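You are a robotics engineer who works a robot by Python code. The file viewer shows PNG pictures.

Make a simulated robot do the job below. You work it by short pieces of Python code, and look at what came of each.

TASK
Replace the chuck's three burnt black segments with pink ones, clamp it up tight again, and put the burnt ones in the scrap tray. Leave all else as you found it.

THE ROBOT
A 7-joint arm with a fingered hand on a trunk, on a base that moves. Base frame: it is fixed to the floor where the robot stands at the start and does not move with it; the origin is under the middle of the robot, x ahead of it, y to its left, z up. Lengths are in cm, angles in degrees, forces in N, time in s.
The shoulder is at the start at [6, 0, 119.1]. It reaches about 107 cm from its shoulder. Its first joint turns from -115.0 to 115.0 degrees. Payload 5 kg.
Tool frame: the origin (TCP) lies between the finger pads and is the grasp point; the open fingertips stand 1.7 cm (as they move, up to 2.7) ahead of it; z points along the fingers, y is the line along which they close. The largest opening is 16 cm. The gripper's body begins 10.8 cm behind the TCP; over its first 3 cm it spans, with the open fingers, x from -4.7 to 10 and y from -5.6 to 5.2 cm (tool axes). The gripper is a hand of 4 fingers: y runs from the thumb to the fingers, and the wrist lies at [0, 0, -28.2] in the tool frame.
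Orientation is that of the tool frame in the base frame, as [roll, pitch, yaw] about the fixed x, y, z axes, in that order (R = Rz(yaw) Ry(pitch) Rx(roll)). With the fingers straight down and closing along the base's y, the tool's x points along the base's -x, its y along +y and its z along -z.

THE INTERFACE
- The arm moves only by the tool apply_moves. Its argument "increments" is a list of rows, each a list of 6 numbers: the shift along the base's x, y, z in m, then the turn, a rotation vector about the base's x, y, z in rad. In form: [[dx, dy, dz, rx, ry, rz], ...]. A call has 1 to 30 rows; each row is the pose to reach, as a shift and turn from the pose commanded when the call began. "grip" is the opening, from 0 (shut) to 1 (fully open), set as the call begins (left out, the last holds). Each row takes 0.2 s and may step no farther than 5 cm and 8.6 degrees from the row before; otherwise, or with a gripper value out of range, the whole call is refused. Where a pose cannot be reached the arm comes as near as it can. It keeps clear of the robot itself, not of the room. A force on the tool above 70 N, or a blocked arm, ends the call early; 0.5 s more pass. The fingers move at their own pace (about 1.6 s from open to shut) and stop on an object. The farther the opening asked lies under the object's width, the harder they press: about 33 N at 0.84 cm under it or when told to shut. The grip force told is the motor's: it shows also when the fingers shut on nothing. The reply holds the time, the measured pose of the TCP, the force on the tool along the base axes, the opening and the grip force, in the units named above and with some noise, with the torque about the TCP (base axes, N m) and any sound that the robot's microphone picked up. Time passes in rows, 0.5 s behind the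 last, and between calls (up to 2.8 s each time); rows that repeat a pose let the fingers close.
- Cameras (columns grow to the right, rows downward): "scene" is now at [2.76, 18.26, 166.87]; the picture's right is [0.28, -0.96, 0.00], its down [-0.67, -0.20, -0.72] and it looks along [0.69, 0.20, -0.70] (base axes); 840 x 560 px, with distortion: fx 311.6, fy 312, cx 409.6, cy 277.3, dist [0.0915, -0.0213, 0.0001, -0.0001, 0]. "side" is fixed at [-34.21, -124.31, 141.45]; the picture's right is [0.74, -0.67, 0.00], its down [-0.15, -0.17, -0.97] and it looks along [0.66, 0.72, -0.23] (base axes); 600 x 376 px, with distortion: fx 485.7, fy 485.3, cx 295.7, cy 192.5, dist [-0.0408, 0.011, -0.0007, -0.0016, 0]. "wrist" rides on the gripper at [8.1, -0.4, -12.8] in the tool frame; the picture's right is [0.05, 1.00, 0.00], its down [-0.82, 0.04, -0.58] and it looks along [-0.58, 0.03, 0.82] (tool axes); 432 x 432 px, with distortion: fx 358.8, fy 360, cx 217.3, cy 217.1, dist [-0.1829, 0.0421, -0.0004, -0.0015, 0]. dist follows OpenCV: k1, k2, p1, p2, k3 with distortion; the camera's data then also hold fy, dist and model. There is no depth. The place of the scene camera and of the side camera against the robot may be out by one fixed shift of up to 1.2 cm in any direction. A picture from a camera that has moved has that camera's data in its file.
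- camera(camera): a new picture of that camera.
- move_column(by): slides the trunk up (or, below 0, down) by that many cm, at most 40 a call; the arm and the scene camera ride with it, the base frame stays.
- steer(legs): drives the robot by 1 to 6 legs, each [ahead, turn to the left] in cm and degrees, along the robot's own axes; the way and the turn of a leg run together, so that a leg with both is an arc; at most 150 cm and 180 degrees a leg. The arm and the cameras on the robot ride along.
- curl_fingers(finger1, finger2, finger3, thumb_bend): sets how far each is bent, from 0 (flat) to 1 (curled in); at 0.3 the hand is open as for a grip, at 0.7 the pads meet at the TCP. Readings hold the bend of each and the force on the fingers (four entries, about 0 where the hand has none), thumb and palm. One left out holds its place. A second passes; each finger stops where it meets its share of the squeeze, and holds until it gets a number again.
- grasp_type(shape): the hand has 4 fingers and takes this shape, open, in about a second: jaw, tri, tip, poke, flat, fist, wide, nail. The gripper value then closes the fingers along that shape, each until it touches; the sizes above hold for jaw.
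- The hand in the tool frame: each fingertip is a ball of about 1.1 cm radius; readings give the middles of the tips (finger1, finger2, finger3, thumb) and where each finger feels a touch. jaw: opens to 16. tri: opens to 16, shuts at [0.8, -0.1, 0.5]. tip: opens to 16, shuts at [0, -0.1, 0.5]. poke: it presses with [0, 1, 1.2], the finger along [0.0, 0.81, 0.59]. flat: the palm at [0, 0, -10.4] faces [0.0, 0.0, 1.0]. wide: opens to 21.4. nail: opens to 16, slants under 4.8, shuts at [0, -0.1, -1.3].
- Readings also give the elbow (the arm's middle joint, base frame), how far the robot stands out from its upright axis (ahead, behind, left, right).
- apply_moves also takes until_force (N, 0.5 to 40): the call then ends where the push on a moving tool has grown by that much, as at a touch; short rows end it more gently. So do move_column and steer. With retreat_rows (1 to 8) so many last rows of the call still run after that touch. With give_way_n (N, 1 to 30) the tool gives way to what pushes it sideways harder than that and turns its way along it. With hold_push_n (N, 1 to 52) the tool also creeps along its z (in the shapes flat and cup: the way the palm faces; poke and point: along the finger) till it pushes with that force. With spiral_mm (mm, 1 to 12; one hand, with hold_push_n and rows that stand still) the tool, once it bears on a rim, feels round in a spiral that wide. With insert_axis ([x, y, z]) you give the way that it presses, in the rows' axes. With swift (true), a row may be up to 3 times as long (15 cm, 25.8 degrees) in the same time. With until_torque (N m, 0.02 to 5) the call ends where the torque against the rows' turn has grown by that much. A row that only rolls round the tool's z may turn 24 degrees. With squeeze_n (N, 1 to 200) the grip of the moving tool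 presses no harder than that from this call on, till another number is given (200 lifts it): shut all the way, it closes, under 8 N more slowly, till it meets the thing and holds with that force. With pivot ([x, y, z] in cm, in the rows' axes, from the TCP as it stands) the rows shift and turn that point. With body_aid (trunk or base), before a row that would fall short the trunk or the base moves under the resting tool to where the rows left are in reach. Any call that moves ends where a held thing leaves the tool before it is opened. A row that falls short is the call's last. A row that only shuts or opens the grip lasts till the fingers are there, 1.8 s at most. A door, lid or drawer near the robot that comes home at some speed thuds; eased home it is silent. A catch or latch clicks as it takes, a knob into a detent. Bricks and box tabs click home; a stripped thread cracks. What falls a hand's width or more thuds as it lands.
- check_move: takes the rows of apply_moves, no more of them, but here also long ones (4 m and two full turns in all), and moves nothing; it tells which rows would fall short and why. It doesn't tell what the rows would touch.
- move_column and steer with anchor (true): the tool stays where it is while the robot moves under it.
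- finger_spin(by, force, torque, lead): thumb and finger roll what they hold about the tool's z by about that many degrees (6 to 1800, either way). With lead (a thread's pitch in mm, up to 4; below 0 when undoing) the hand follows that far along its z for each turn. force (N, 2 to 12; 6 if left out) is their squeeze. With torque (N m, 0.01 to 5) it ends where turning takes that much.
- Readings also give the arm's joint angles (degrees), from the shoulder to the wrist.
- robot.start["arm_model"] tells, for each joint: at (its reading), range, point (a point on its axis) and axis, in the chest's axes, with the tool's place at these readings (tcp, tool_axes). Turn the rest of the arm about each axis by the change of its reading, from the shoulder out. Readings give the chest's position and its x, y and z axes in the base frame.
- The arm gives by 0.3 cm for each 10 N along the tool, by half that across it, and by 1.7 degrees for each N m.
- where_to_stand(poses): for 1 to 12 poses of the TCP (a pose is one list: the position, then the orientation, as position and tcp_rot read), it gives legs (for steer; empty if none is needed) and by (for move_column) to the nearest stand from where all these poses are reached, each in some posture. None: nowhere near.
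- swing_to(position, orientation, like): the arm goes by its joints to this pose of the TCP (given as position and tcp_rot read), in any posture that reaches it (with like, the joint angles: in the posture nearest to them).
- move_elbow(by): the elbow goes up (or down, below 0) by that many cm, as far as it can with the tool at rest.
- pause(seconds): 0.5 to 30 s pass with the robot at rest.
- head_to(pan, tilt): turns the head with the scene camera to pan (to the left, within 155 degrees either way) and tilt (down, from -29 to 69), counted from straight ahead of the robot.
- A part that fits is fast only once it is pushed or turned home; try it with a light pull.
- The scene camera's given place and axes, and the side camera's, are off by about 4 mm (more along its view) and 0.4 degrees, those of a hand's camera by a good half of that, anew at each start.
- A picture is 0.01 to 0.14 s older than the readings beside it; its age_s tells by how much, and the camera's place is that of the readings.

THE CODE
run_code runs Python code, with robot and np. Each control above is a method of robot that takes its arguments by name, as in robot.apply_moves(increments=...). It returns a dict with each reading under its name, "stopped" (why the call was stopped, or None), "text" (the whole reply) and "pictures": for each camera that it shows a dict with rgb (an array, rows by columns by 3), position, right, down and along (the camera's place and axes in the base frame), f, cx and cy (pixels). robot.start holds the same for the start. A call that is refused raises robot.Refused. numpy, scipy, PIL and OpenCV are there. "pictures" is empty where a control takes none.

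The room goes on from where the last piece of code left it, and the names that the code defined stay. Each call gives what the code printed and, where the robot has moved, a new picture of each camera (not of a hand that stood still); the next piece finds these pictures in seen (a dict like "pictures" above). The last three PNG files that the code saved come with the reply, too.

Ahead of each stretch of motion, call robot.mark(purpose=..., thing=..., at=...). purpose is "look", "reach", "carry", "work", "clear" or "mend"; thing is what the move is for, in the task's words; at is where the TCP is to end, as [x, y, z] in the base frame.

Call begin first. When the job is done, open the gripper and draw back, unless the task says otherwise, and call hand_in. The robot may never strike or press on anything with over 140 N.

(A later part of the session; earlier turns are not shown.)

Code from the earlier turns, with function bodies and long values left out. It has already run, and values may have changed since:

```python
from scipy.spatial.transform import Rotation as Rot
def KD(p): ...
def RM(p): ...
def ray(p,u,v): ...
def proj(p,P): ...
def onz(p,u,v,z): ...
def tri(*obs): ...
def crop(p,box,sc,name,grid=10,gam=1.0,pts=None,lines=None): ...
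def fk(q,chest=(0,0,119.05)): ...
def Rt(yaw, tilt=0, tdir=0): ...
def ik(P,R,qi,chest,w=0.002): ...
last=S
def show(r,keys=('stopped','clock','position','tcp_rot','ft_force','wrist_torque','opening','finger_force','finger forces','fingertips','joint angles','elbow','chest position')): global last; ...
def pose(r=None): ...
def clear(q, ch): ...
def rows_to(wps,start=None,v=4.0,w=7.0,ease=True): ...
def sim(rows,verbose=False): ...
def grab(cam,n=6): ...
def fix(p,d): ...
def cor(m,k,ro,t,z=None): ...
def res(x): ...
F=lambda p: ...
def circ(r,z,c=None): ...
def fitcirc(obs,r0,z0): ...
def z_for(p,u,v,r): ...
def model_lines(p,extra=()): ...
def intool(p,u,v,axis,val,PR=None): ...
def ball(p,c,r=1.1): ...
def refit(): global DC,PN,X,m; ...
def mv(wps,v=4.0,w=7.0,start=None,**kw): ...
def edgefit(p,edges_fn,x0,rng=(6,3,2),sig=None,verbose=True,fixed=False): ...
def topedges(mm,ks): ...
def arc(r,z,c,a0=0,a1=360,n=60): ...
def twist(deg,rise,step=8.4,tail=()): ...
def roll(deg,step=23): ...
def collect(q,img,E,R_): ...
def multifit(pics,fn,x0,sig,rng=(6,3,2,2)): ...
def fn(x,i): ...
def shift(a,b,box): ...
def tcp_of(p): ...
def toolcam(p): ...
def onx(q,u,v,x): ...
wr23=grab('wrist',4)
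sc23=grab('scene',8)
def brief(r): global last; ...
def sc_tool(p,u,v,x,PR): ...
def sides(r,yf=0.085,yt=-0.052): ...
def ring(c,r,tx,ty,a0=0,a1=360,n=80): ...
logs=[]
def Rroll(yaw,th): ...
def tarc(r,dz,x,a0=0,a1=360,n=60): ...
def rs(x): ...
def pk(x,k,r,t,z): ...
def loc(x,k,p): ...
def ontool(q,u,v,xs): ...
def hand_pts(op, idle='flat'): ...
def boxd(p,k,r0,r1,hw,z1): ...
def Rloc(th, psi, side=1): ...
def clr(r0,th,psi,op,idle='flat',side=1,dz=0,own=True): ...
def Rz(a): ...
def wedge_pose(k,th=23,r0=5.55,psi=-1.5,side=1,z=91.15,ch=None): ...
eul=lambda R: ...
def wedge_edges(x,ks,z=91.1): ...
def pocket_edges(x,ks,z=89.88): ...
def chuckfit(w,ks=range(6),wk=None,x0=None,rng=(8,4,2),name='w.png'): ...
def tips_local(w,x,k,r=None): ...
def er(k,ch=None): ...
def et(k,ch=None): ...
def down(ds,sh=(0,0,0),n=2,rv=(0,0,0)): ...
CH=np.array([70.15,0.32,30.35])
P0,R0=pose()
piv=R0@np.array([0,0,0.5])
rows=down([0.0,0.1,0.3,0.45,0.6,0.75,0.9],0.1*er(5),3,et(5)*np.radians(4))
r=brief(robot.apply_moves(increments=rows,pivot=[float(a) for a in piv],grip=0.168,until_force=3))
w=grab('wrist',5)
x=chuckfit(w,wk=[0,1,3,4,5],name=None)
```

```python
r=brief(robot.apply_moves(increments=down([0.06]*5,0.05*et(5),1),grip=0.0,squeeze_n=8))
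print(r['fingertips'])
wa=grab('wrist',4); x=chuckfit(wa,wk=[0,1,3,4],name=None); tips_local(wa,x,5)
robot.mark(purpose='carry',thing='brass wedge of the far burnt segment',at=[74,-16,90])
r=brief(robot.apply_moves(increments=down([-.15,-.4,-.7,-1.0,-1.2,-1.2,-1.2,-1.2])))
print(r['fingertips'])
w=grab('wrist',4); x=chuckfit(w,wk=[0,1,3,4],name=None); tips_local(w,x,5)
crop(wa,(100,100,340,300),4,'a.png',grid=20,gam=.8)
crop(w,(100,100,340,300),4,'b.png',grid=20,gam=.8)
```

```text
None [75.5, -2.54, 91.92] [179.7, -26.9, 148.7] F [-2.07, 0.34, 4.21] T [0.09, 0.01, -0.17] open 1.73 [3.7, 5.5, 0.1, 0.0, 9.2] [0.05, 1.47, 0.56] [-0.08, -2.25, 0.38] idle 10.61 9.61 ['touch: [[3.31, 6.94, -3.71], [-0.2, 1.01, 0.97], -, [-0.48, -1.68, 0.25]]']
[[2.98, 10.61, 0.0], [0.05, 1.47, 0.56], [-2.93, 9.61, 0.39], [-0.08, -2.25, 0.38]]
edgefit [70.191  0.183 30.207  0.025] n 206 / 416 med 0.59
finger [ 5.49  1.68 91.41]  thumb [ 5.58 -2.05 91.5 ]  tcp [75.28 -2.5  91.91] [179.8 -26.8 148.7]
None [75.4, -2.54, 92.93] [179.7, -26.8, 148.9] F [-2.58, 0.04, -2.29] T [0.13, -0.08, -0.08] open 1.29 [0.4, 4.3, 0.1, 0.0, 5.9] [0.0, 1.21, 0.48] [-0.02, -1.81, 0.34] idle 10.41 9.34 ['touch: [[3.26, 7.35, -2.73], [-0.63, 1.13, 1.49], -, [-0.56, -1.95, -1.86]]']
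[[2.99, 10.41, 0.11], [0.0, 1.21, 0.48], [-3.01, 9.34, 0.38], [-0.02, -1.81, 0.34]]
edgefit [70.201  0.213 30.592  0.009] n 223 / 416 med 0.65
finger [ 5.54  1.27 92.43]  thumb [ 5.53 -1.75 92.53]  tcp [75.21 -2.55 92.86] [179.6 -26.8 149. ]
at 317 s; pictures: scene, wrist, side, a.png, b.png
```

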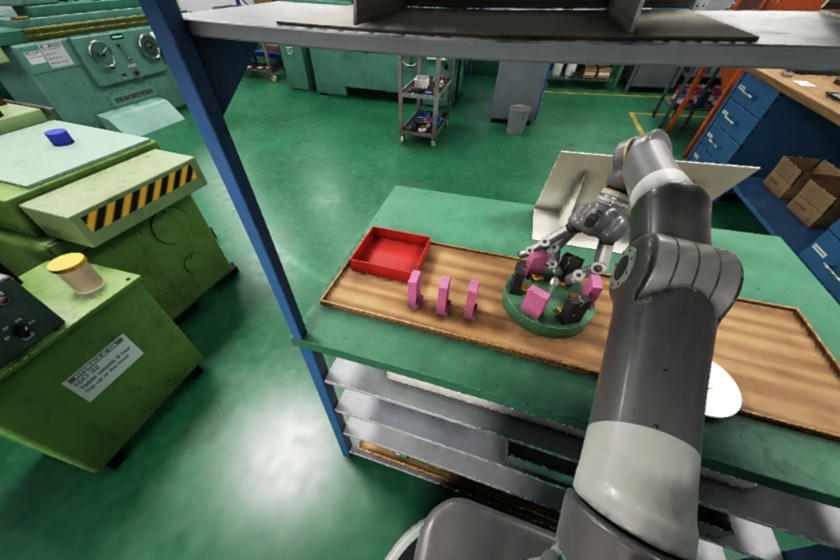

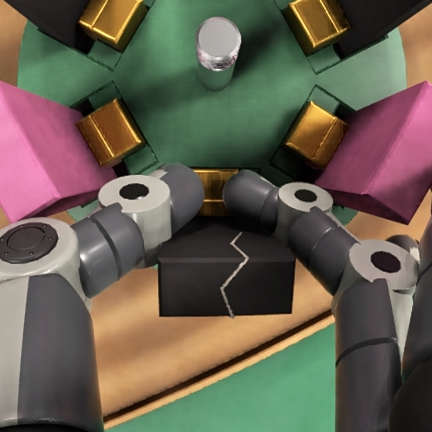

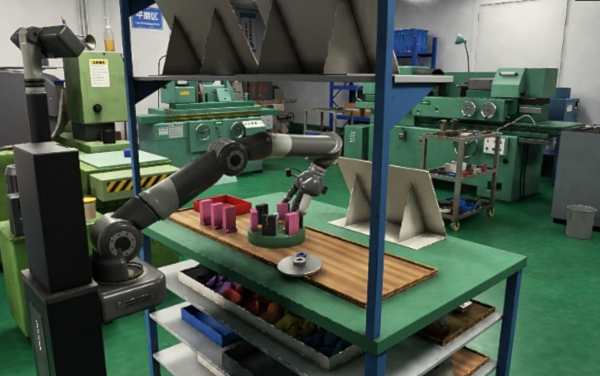

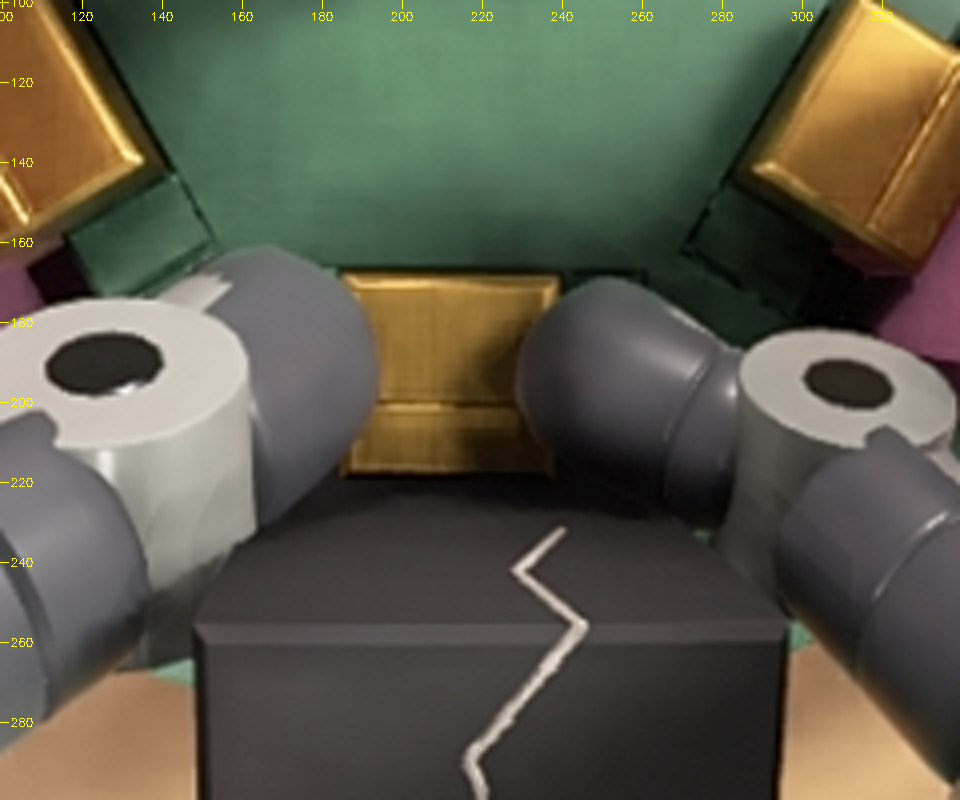

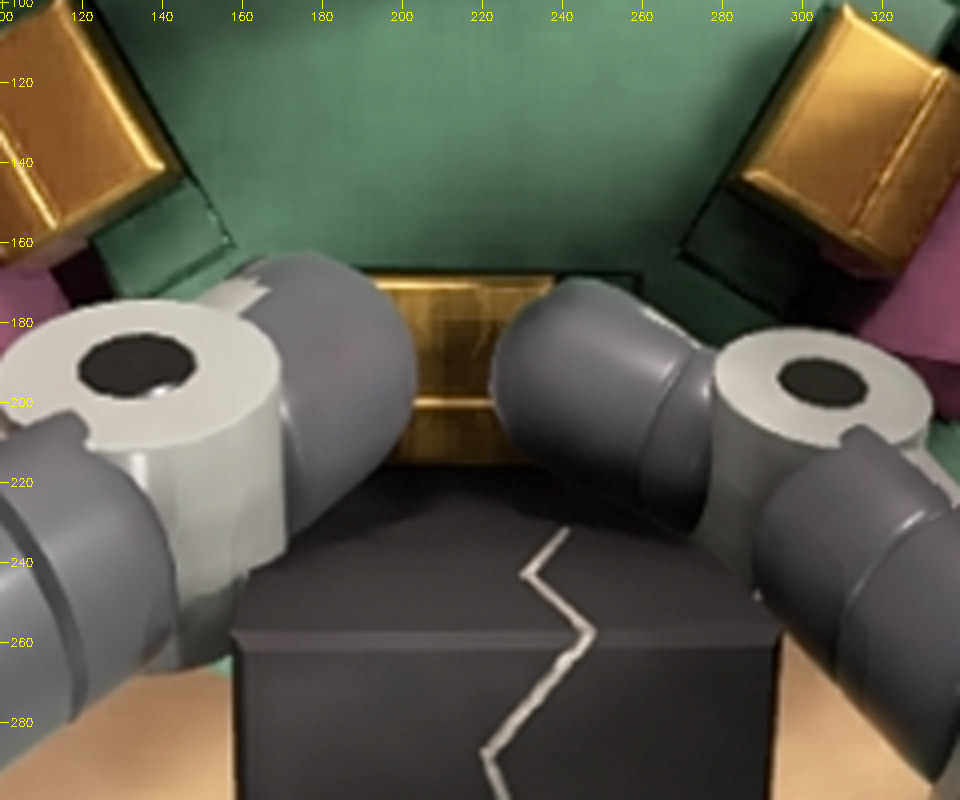

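```python
crop(wr23,(0,130,432,432),3,'a.png',grid=20,gam=.7)
print(tcp_of(wr23)[0],eul(tcp_of(wr23)[1]))
crop(sc23,(490,150,640,290),7,'s.png',gam=.8)
print([n for n in ('prev','logs') ], type(logs), len(logs))
```

```text
[ 69.885  -0.133 100.221] [-179.785919144244, 0.15679281760677258, 150.04346779299235]
['prev', 'logs'] <class 'list'> 4
at 317 s; pictures: a.png, s.png
```

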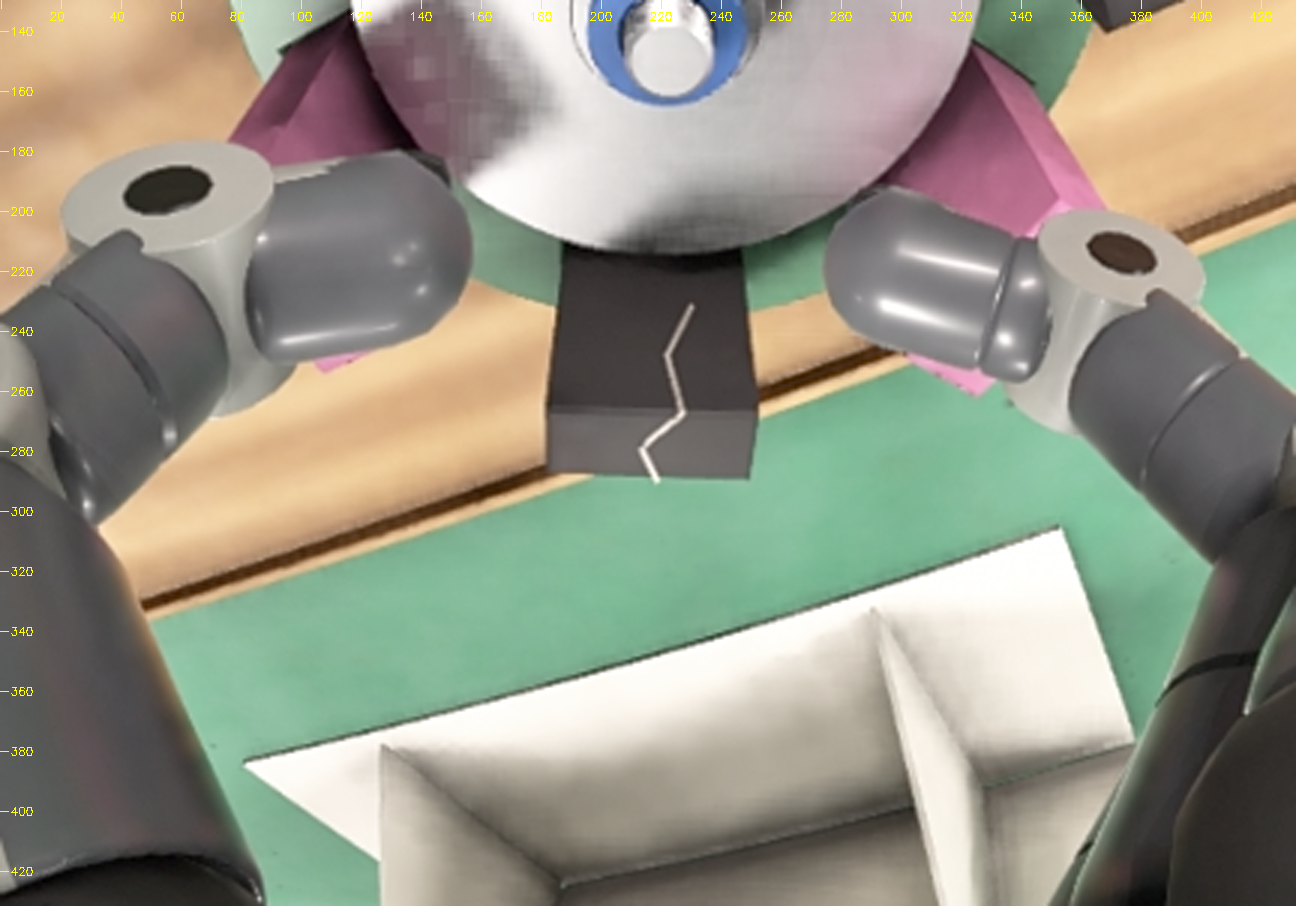

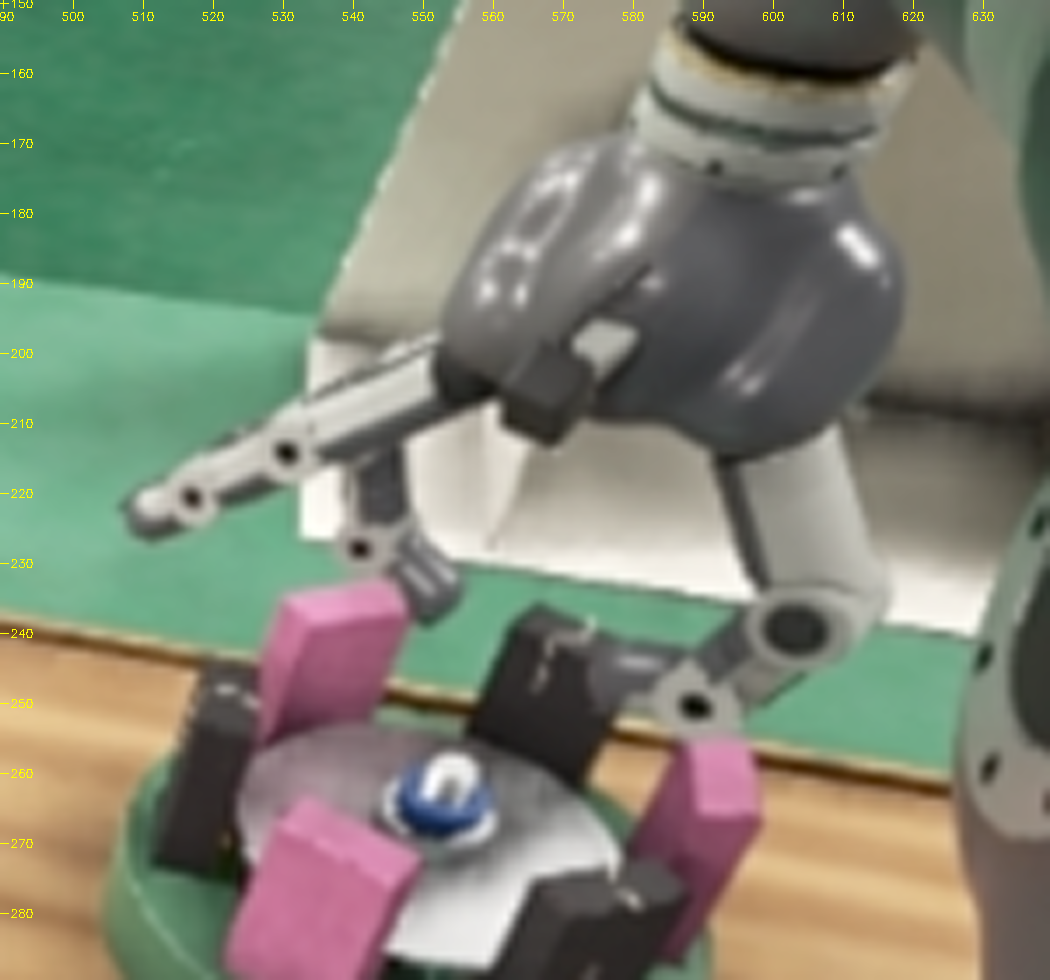

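```python
def hand_surf(op,idle):
    H=hand_pts(op,idle); out=[H]
    # joint drums as rings of small spheres
    for l,x0,idx,rad,hl in [(0,0,8,1.06,1.15),(0,0,16,1.14,1.15),(1,0,24+8,1.28,1.2),(1,0,24+16,1.6,1.45)]:
        c=H[idx]
        for a in np.linspace(0,2*np.pi,12,endpoint=False):
            for xx in (-hl,0,hl): out.append([[xx*.9,c[1]+(rad-.12)*np.cos(a),c[2]+(rad-.12)*np.sin(a),.12,l]])
    return np.vstack(out)
def unit_local(tA,tB,phi,zf=91.0,zt=91.2):
    A=np.array([4.6-0.9,tA,zf]); B=np.array([8.92+1.07,tB,zt])
    # tool: finger centre (0,+yf,0.6), thumb centre (0,-yt,0.4)
    d=A-B; L=np.linalg.norm(d); u=d/L
    ut=np.array([0,np.sqrt(L*L-.04),.2])/L
    zd=np.array([0,0,-1.]); zd=zd-u*(zd@u); zd/=np.linalg.norm(zd); xd=np.cross(u,zd)
    W=np.c_[xd,u,zd]; W=Rot.from_rotvec(u*np.radians(phi)).as_matrix()@W
    Tt=np.c_[[1,0,0],ut,np.cross([1,0,0],ut)]
    R=W@Tt.T; P=(A+B)/2-R@np.array([0,-.09,.5])
    return P,R,L-2.38
def clr2(P,R,op,idle):
    H=hand_surf(op,idle); p=H[:,:3]@R.T+P; rad=H[:,3]
    nb=np.min([np.minimum(boxd(p,k,6.92,8.92,2.2,96.95),boxd(p,k,4.6,6.87,1.2,91.05)) for k in range(1,6)],0)-rad
    d=np.c_[np.hypot(p[:,0],p[:,1])-.8,p[:,2]-95.4]; st=np.linalg.norm(np.maximum(d,0),axis=1)+np.minimum(d.max(1),0)-rad
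    d=np.c_[np.hypot(p[:,0],p[:,1])-10.15,p[:,2]-89.82]; bd=np.linalg.norm(np.maximum(d,0),axis=1)+np.minimum(d.max(1),0)-rad
    ow=boxd(p,0,6.92,8.92,2.2,96.95)-rad
    I=H[:,4]>1
    return [round(float(v),2) for v in (st[~I].min(),nb[~I].min(),st[I].min(),nb[I].min(),bd[I].min(),ow[I].min())]
print('stud, nb | idle: stud, nb, body, own')
for tA,tB in [(0.4,-0.3),(0.6,-0.3),(0.7,-0.5),(0.8,0.0)]:
    for phi in (-30,-22,-15,-8,8,15,22):
        P,R,op=unit_local(tA,tB,phi)
        if (R@[0,0,-1])[1]<0: continue
        print(tA,tB,phi,round(op,2),'shut',clr2(P,R,op,'sq'),'open',clr2(P,R,op+0.9,'flat'))
```

```text
stud, nb | idle: stud, nb, body, own
0.4 -0.3 8 3.95 shut [-0.02, 1.79, 0.89, -1.19, -0.24, 5.94] open [-0.26, 1.79, 1.78, -0.86, 1.74, 6.11]
0.4 -0.3 15 3.95 shut [0.2, 1.7, 0.71, -1.26, -0.61, 6.09] open [-0.16, 1.71, 1.73, -1.02, 1.32, 6.25]
0.4 -0.3 22 3.95 shut [0.32, 1.58, 0.67, -1.37, -0.97, 6.19] open [0.01, 1.62, 1.79, -1.14, 0.88, 6.35]
0.6 -0.3 8 3.98 shut [0.16, 1.58, 0.78, -1.46, -0.24, 5.93] open [-0.19, 1.57, 1.72, -1.19, 1.74, 6.1]
0.6 -0.3 15 3.98 shut [0.29, 1.49, 0.67, -1.45, -0.61, 6.1] open [0.0, 1.49, 1.73, -1.35, 1.32, 6.26]
0.6 -0.3 22 3.98 shut [0.45, 1.38, 0.7, -1.5, -0.97, 6.14] open [0.18, 1.4, 1.85, -1.47, 0.88, 6.31]
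0.7 -0.5 8 4.03 shut [0.22, 1.47, 0.72, -1.47, -0.24, 5.84] open [-0.07, 1.44, 1.7, -1.5, 1.74, 6.01]
0.7 -0.5 15 4.03 shut [0.4, 1.37, 0.67, -1.58, -0.61, 6.0] open [0.15, 1.36, 1.76, -1.65, 1.32, 6.17]
0.7 -0.5 22 4.03 shut [0.57, 1.25, 0.76, -1.56, -0.96, 6.07] open [0.35, 1.26, 1.93, -1.76, 0.88, 6.24]
0.8 0.0 8 3.96 shut [0.21, 1.4, 0.74, -1.47, -0.24, 6.06] open [-0.11, 1.38, 1.69, -1.29, 1.74, 6.23]
0.8 0.0 15 3.96 shut [0.37, 1.31, 0.66, -1.55, -0.61, 6.26] open [0.1, 1.32, 1.74, -1.45, 1.32, 6.43]
0.8 0.0 22 3.96 shut [0.53, 1.2, 0.72, -1.62, -0.97, 6.17] open [0.28, 1.24, 1.88, -1.57, 0.88, 6.33]
at 317 s; pictures: none, as the robot has not moved
```

```python
robot.mark(purpose='mend',thing='brass wedge that slipped from the pinch',at=[75.3,-2.5,99.5])
r=brief(robot.apply_moves(increments=down([0,0,-.3,-1.2,-2.6,-4.2,-5.8,-7.0]),grip=0.185,squeeze_n=14))
def Runit(k,lean,ch=None):
    # fingers' side points at the stud; hand leans outward by lean
    ch=CH if ch is None else ch
    return Rot.from_rotvec(et(k,ch)*np.radians(lean)).as_matrix()@Rt(ch[2]+60*k-90)
R3=Runit(3,7); print(eul(R3),R3[:,1],R3[:,2])
T=np.r_[CH[:2],0]+9.8*er(3)+[0,0,100.3]
robot.mark(purpose='reach',thing='near burnt segment with its wedge',at=[float(T[0]),float(T[1]),91.0])
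P0,R0=pose()
rows=rows_to([(np.array([72,-2.8,101.3]),Rt(143,-12,330)),(T,R3)],v=2.5,w=6); sim(rows)
r=brief(robot.apply_moves(increments=rows))
r=brief(robot.curl_fingers(finger1=0,finger3=0,finger2=0.43,thumb_bend=0.74)); print(r['bend'],r['fingertips'],r['joint angles'])
w=grab('wrist',5); x=chuckfit(w,ks=[1,2,3,4,5,0],name=None); tips_local(w,x,3)
crop(w,(0,0,432,432),2,'a.png',grid=20,gam=.8)
crop(grab('side',6),(230,165,320,250),10,'sd.png',gam=.8)
```

```text
None [75.45, -2.58, 98.85] [-179.8, -27.0, 148.8] F [-0.2, 0.4, -0.1] T [-0.01, -0.01, 0.02] open 3.0 [0.0, 0.0, 0.1, 0.0, 0.0] [0.02, 2.52, 0.51] [-0.01, -2.76, 0.46] idle 12.37 12.42 []
[172.99999999999997, 0.0, 120.35] [0.857 0.502 0.122] [ 0.105  0.062 -0.993]
n 10 end q [ 29.   5.  23. 104. -19.  77. -60.] max err 0.0 min shelf gap 3.6
None [61.59, -4.5, 100.14] [172.8, 0.1, 120.5] F [0.2, -0.1, -0.6] T [0.02, 0.01, 0.0] open 3.0 [0.1, 0.1, 0.0, 0.1, 0.0] [0.02, 2.52, 0.51] [-0.01, -2.76, 0.46] idle 12.37 12.42 []
None [61.58, -4.48, 100.14] [172.8, 0.1, 120.6] F [-0.02, -0.25, 0.02] T [0.02, -0.02, -0.01] open 12.09 [0.0, 0.0, 0.1, 0.0, 0.0] [0.05, 5.01, 0.85] [0.0, -0.52, 0.02] idle 12.54 12.64 []
[0.0, 0.5, 0.0, 0.73] [[3.02, 12.54, -1.64], [0.05, 5.01, 0.85], [-2.99, 12.64, -1.58], [0.0, -0.52, 0.02]] [30.7, 5.2, 24.1, 104.6, -19.2, 76.7, -59.9]
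edgefit [70.099  0.282 30.565  0.073] n 290 / 480 med 0.55
finger [ 4.89 -0.28 99.82]  thumb [10.48 -0.23 99.97]  tcp [ 61.4   -4.59 100.12] [173.    0.1 120.6]
at 323 s; pictures: scene, wrist, side, a.png, sd.png
```

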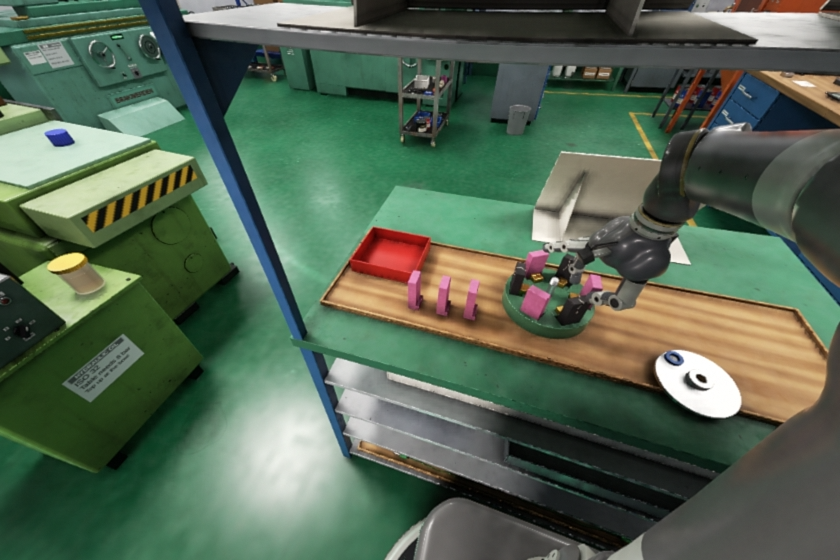

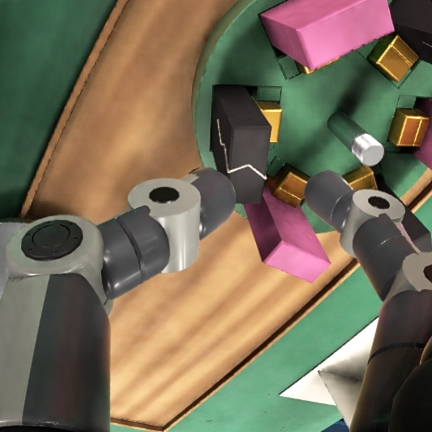

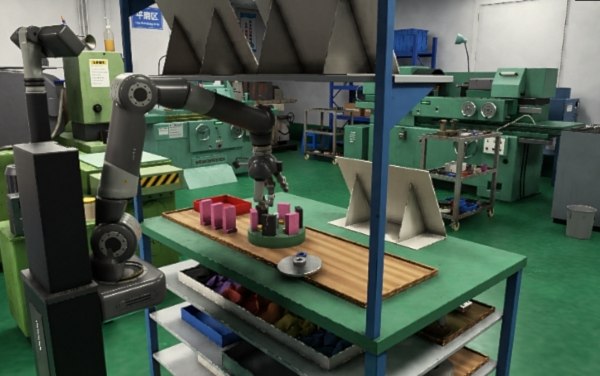

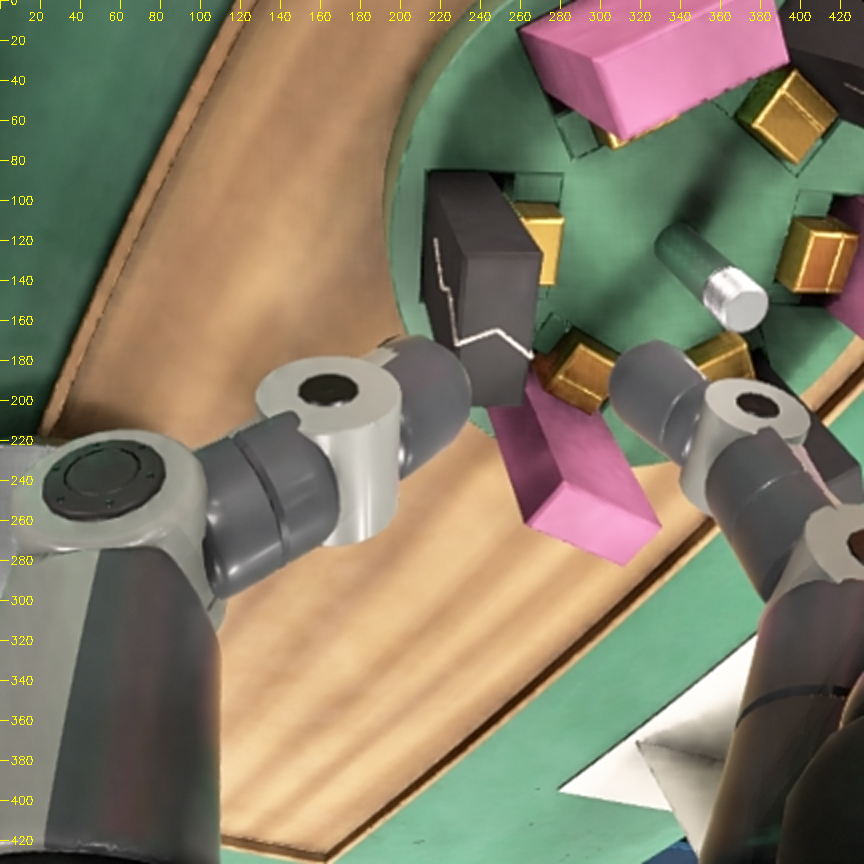

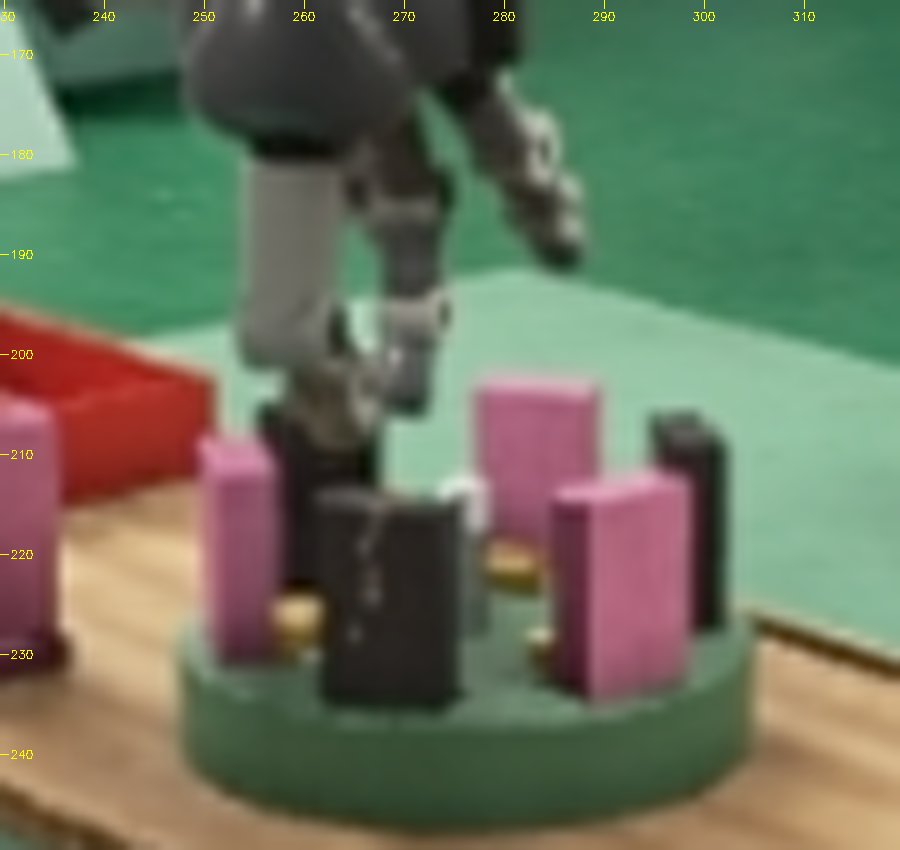

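```python
r=robot.camera(camera='wrist'); print(r['text'])
w=grab('wrist',5); x=chuckfit(w,name=None)
if 'fingertips' in r: tips_local(w,x,3,r)
crop(w,(0,0,432,432),2,'a.png',grid=20,gam=.8)
```

```text
taken
edgefit [70.104  0.282 30.555  0.069] n 293 / 480 med 0.56
at 323 s; pictures: a.png
```

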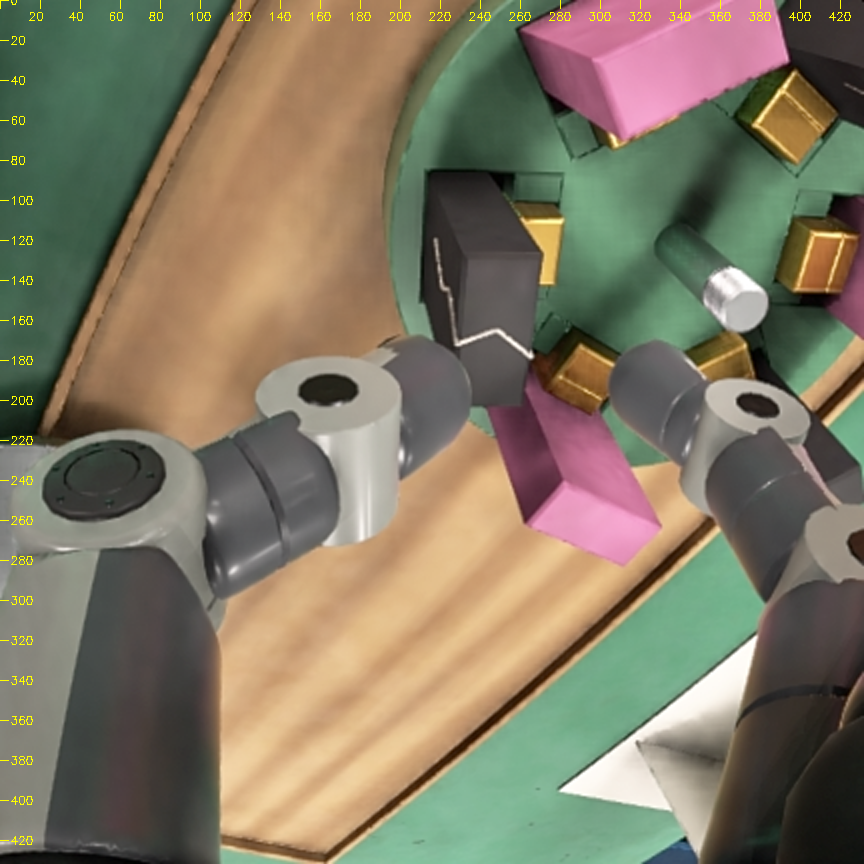

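```python
r=brief(robot.curl_fingers(finger2=0.425)); print(r['bend'],r['fingertips'],r['clock'])
w=grab('wrist',5); x=chuckfit(w,name=None); tips_local(w,x,3)
crop(w,(0,0,432,432),2,'a.png',grid=20,gam=.8)
```

```text
None [61.58, -4.48, 100.14] [172.8, 0.1, 120.6] F [-0.17, 0.08, -0.06] T [-0.02, -0.03, 0.01] open 12.05 [0.1, 0.0, 0.0, 0.0, 0.1] [0.06, 6.55, 0.68] [0.0, -0.52, 0.02] idle 12.54 12.64 []
[0.0, 0.42, 0.0, 0.74] [[3.02, 12.54, -1.64], [0.06, 6.55, 0.68], [-2.99, 12.64, -1.58], [0.0, -0.52, 0.02]] 324.2
edgefit [70.153  0.286 30.482 -0.016] n 323 / 480 med 0.6
finger [  3.43  -0.31 100.27]  thumb [ 10.53  -0.24 100.06]  tcp [ 61.4   -4.59 100.12] [173.    0.1 120.6]
at 324 s; pictures: scene, wrist, side, a.png
```

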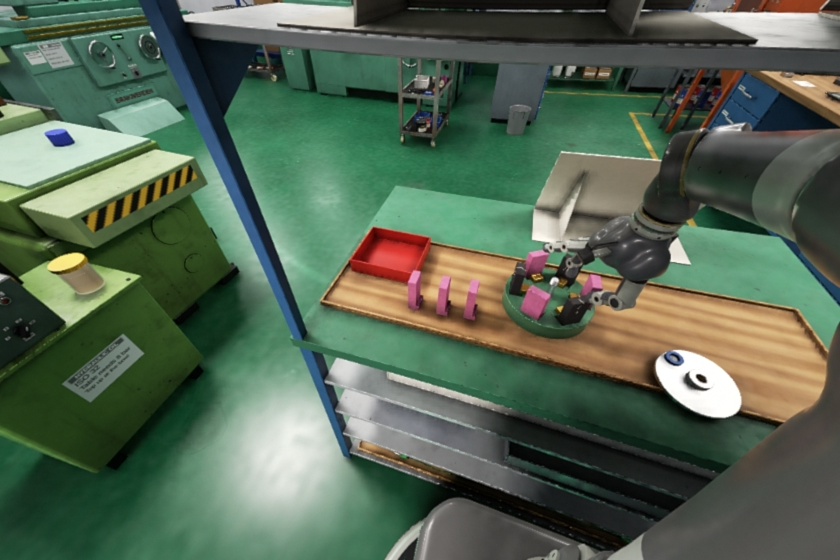

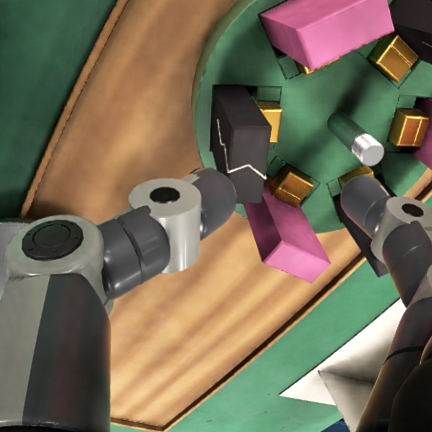

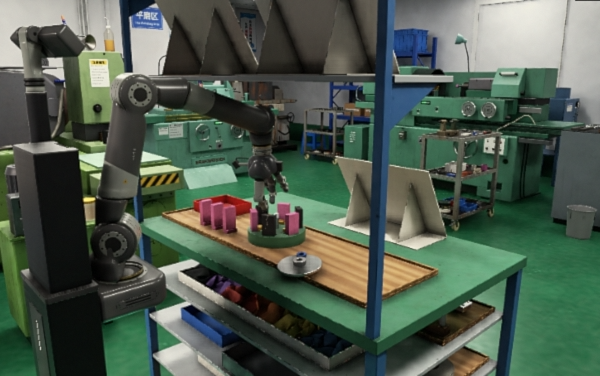

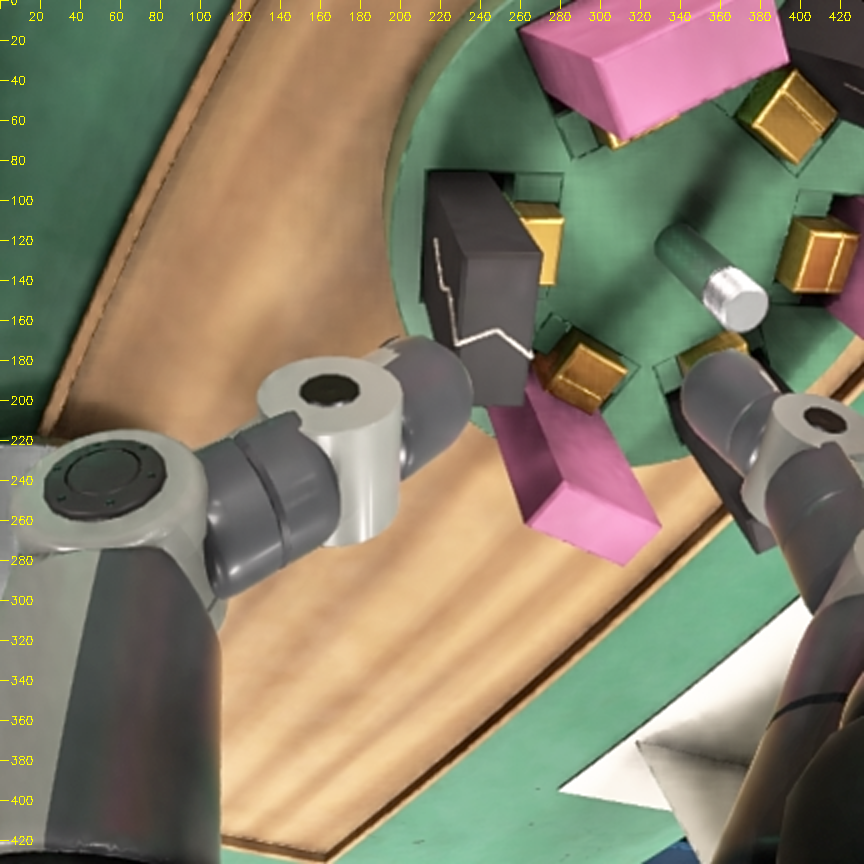

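```python
CH=np.array([70.14,0.29,30.45])
P0,R0=pose()
piv=R0@np.array([0,3.0,0.35])
rows=down([0.4,1.2,2.2,3.2,4.2,5.2,6.2,7.2,8.0,8.5,8.8,9.0,9.2,9.4,9.6],-0.17*er(3)+0.27*et(3),2,et(3)*np.radians(-3))
r=brief(robot.apply_moves(increments=rows,pivot=[float(a) for a in piv],until_force=2.5))
w=grab('wrist',5); x=chuckfit(w,wk=[0,1,2,4,5],name=None); tips_local(w,x,3)
crop(w,(0,0,432,432),2,'a.png',grid=20,gam=.8)
crop(grab('side',6),(230,165,320,250),10,'sd.png',gam=.8)
```

```text
stopped in row 15: the force on the tool changed by as much as was asked; the commanded pose now lies on the row's line, as far along as the tool got [61.77, -4.76, 91.15] [175.8, 0.2, 120.6] F [0.0, -0.8, 0.8] T [0.03, 0.02, 0.0] open 12.14 [0.0, 0.0, 0.0, 0.0, 0.8] [0.06, 6.55, 0.68] [0.05, -0.66, 0.07] idle 12.59 12.64 ['touch: [-, -, -, [0.01, -0.5, 1.46]]']
edgefit [70.412  0.19  30.273 -0.255] n 94 / 448 med 0.56
finger [ 3.43 -0.3  91.11]  thumb [10.67 -0.25 91.22]  tcp [61.66 -4.68 91.09] [176.1   0.2 120.6]
at 329 s; pictures: scene, wrist, side, a.png, sd.png
```

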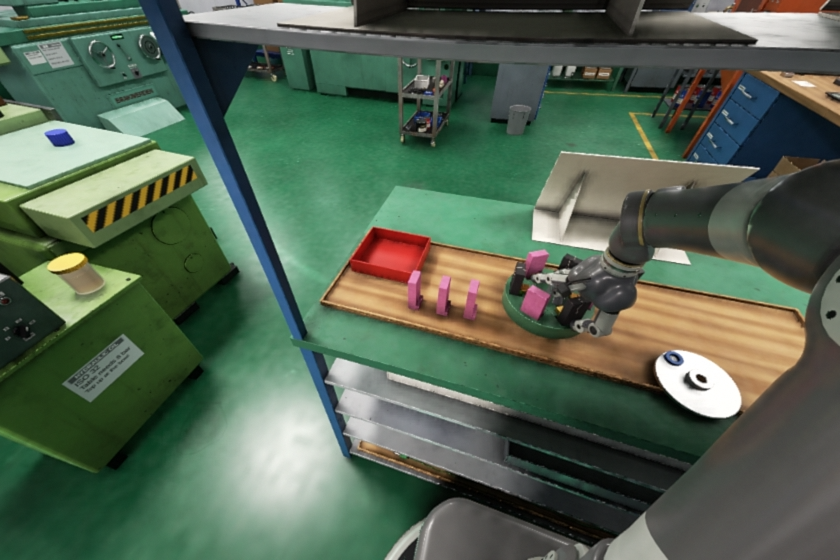

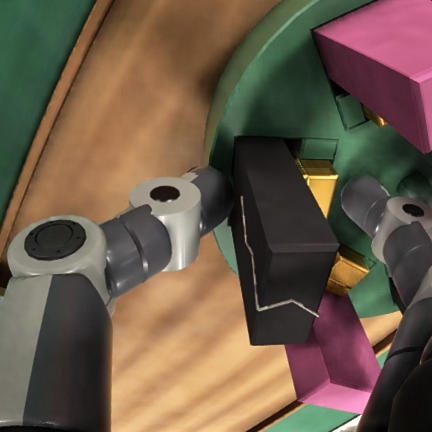

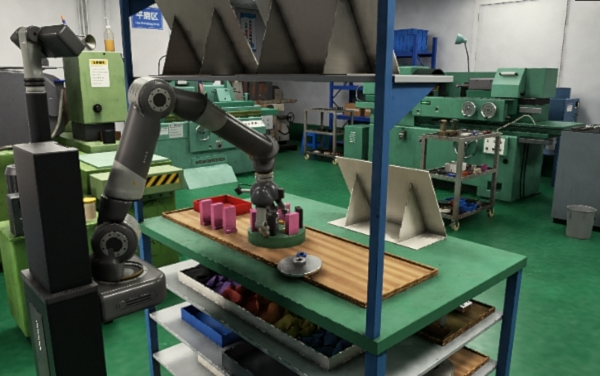

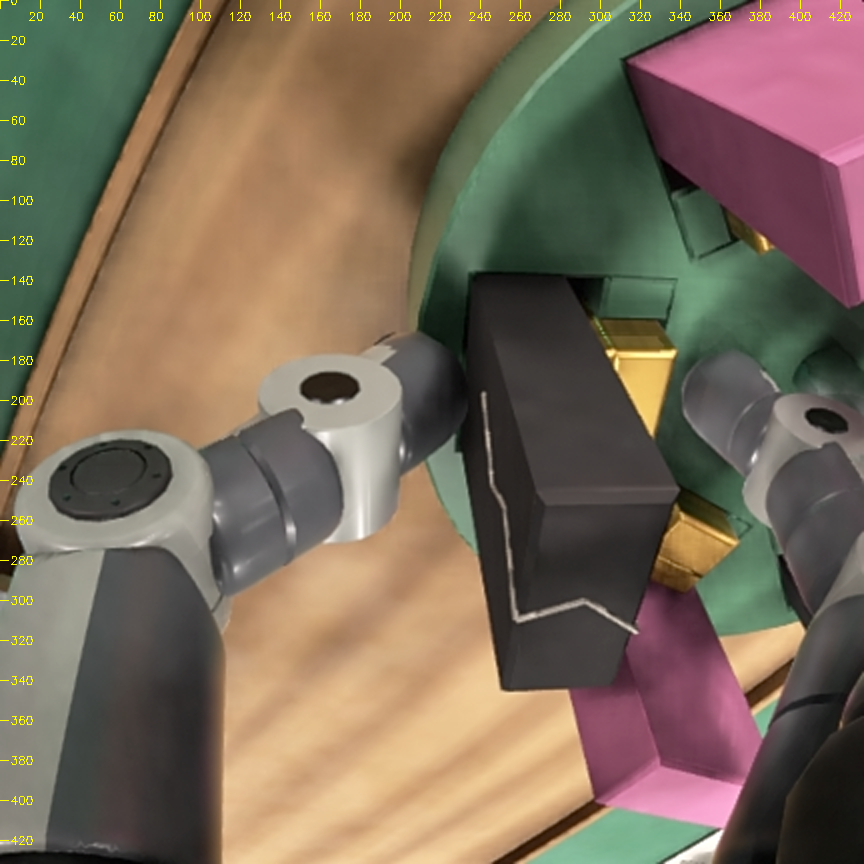

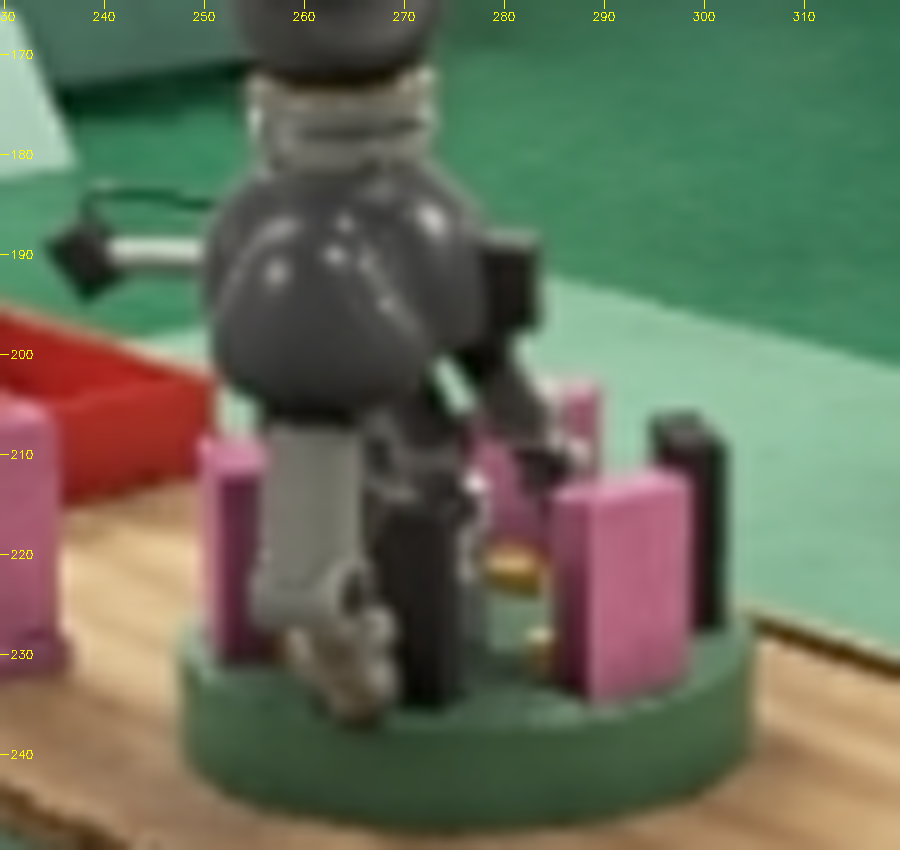

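```python
wU=w
def unit_edges(x,k):
    z=x[3]; E=[]
    E+=[(pk(x,k,4.55,-2.33,89.88+z),pk(x,k,6.15,-2.33,89.88+z)),(pk(x,k,4.55,-2.33,89.88+z),pk(x,k,4.55,-1.3,89.88+z)),(pk(x,k,6.15,-2.3,89.88+z),pk(x,k,6.15,-1.3,89.88+z))]
    a=x[2]+60*k
    E+=[arc(10.15,89.88+z,x,a-62,a-14,20)]
    kk=(k-1)%6
    E+=[(pk(x,kk,4.55,2.33,89.88+z),pk(x,kk,6.15,2.33,89.88+z)),(pk(x,kk,4.55,2.33,89.88+z),pk(x,kk,4.55,1.3,89.88+z))]
    return E
x=edgefit(w,lambda x:unit_edges(x,3),np.r_[CH,-.15],rng=(8,4,2),sig=[1,1,.2,1])
tips_local(w,x,3)
q=F(w)
for nm,uv,z in [('wedge top in near',(338,175.5),91.1),('wedge top in far',(329,216),91.1),('wedge base in near',(332,160),89.88),('seg top out near',(270,243),96.95),('seg top in near',(339,243),96.95),('seg foot out',(237,137),89.88)]:
    print(nm,loc(x,3,onz(q,uv[0],uv[1],z+x[3])))
crop(w,(190,90,432,300),4,'a.png',grid=20,gam=.7,lines=[proj(q,np.array(e)) for e in unit_edges(x,3)+wedge_edges(x,[3],91.1+x[3])])
```

```text
edgefit [70.231  0.214 30.21   0.036] n 43 / 59 med 0.26
finger [ 3.29 -0.19 90.82]  thumb [10.52 -0.13 90.93]  tcp [61.66 -4.68 91.09] [176.1   0.2 120.6]
wedge top in near [ 4.69 -1.24 91.14]
wedge top in far [ 4.6   0.86 91.14]
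wedge base in near [ 4.56 -1.37 89.92]
seg top out near [ 8.98 -2.37 96.99]
seg top in near [ 7.08 -2.35 96.99]
seg foot out [ 9.   -2.3  89.92]
at 329 s; pictures: a.png
```

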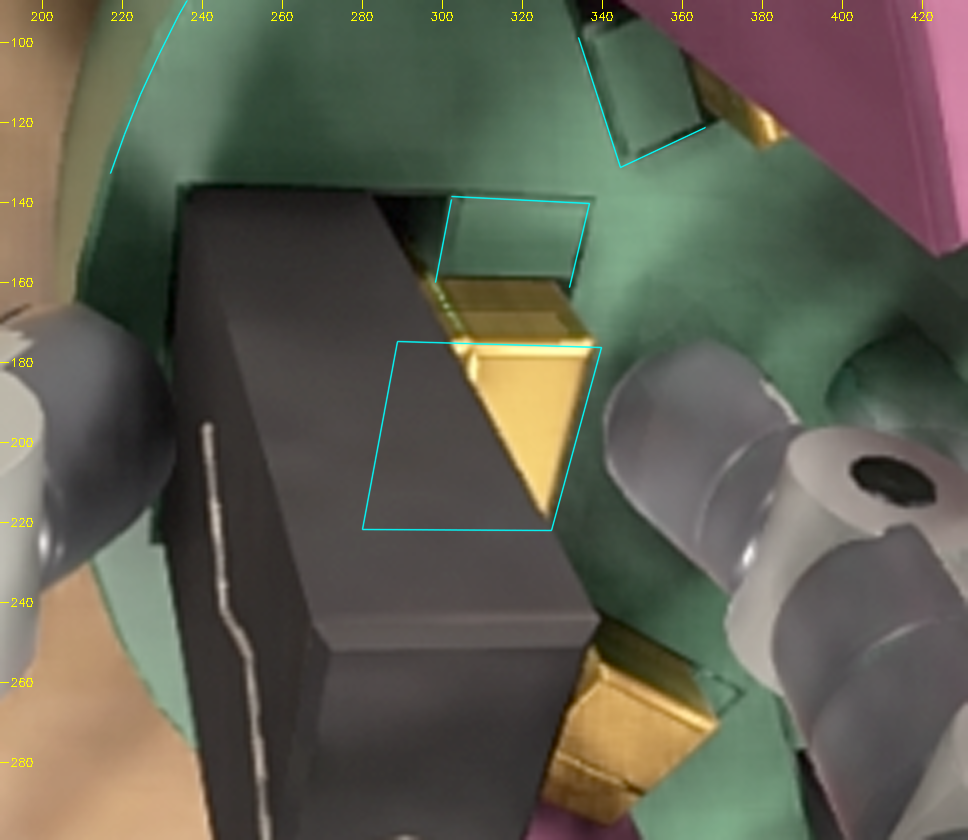

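```python
r=brief(robot.curl_fingers(finger2=0.51,thumb_bend=0.80)); print(r['bend'],r['fingertips'],r['clock'])
w=grab('wrist',4); tips_local(w,x,3)
crop(w,(150,90,432,300),4,'a.png',grid=20,gam=.7)
```

```text
None [61.74, -4.76, 91.23] [175.6, 0.0, 120.6] F [-2.68, -1.4, 0.53] T [0.06, -0.15, 0.05] open 11.27 [0.1, 8.0, 0.0, 0.0, 11.4] [0.03, 6.3, 0.7] [0.04, 0.33, -0.54] idle 12.59 12.64 ['touch: [-, [0.0, 5.68, 0.93], -, [-0.04, 1.29, -0.4]]']
[0.0, 0.44, 0.0, 0.78] [[3.02, 12.59, -1.74], [0.03, 6.3, 0.7], [-2.99, 12.64, -1.58], [0.04, 0.33, -0.54]] 330.5
finger [ 3.72 -0.02 90.85]  thumb [ 9.77  0.   91.63]  tcp [61.56 -4.89 91.11] [175.6   0.2 120.6]
at 330 s; pictures: scene, wrist, side, a.png
```

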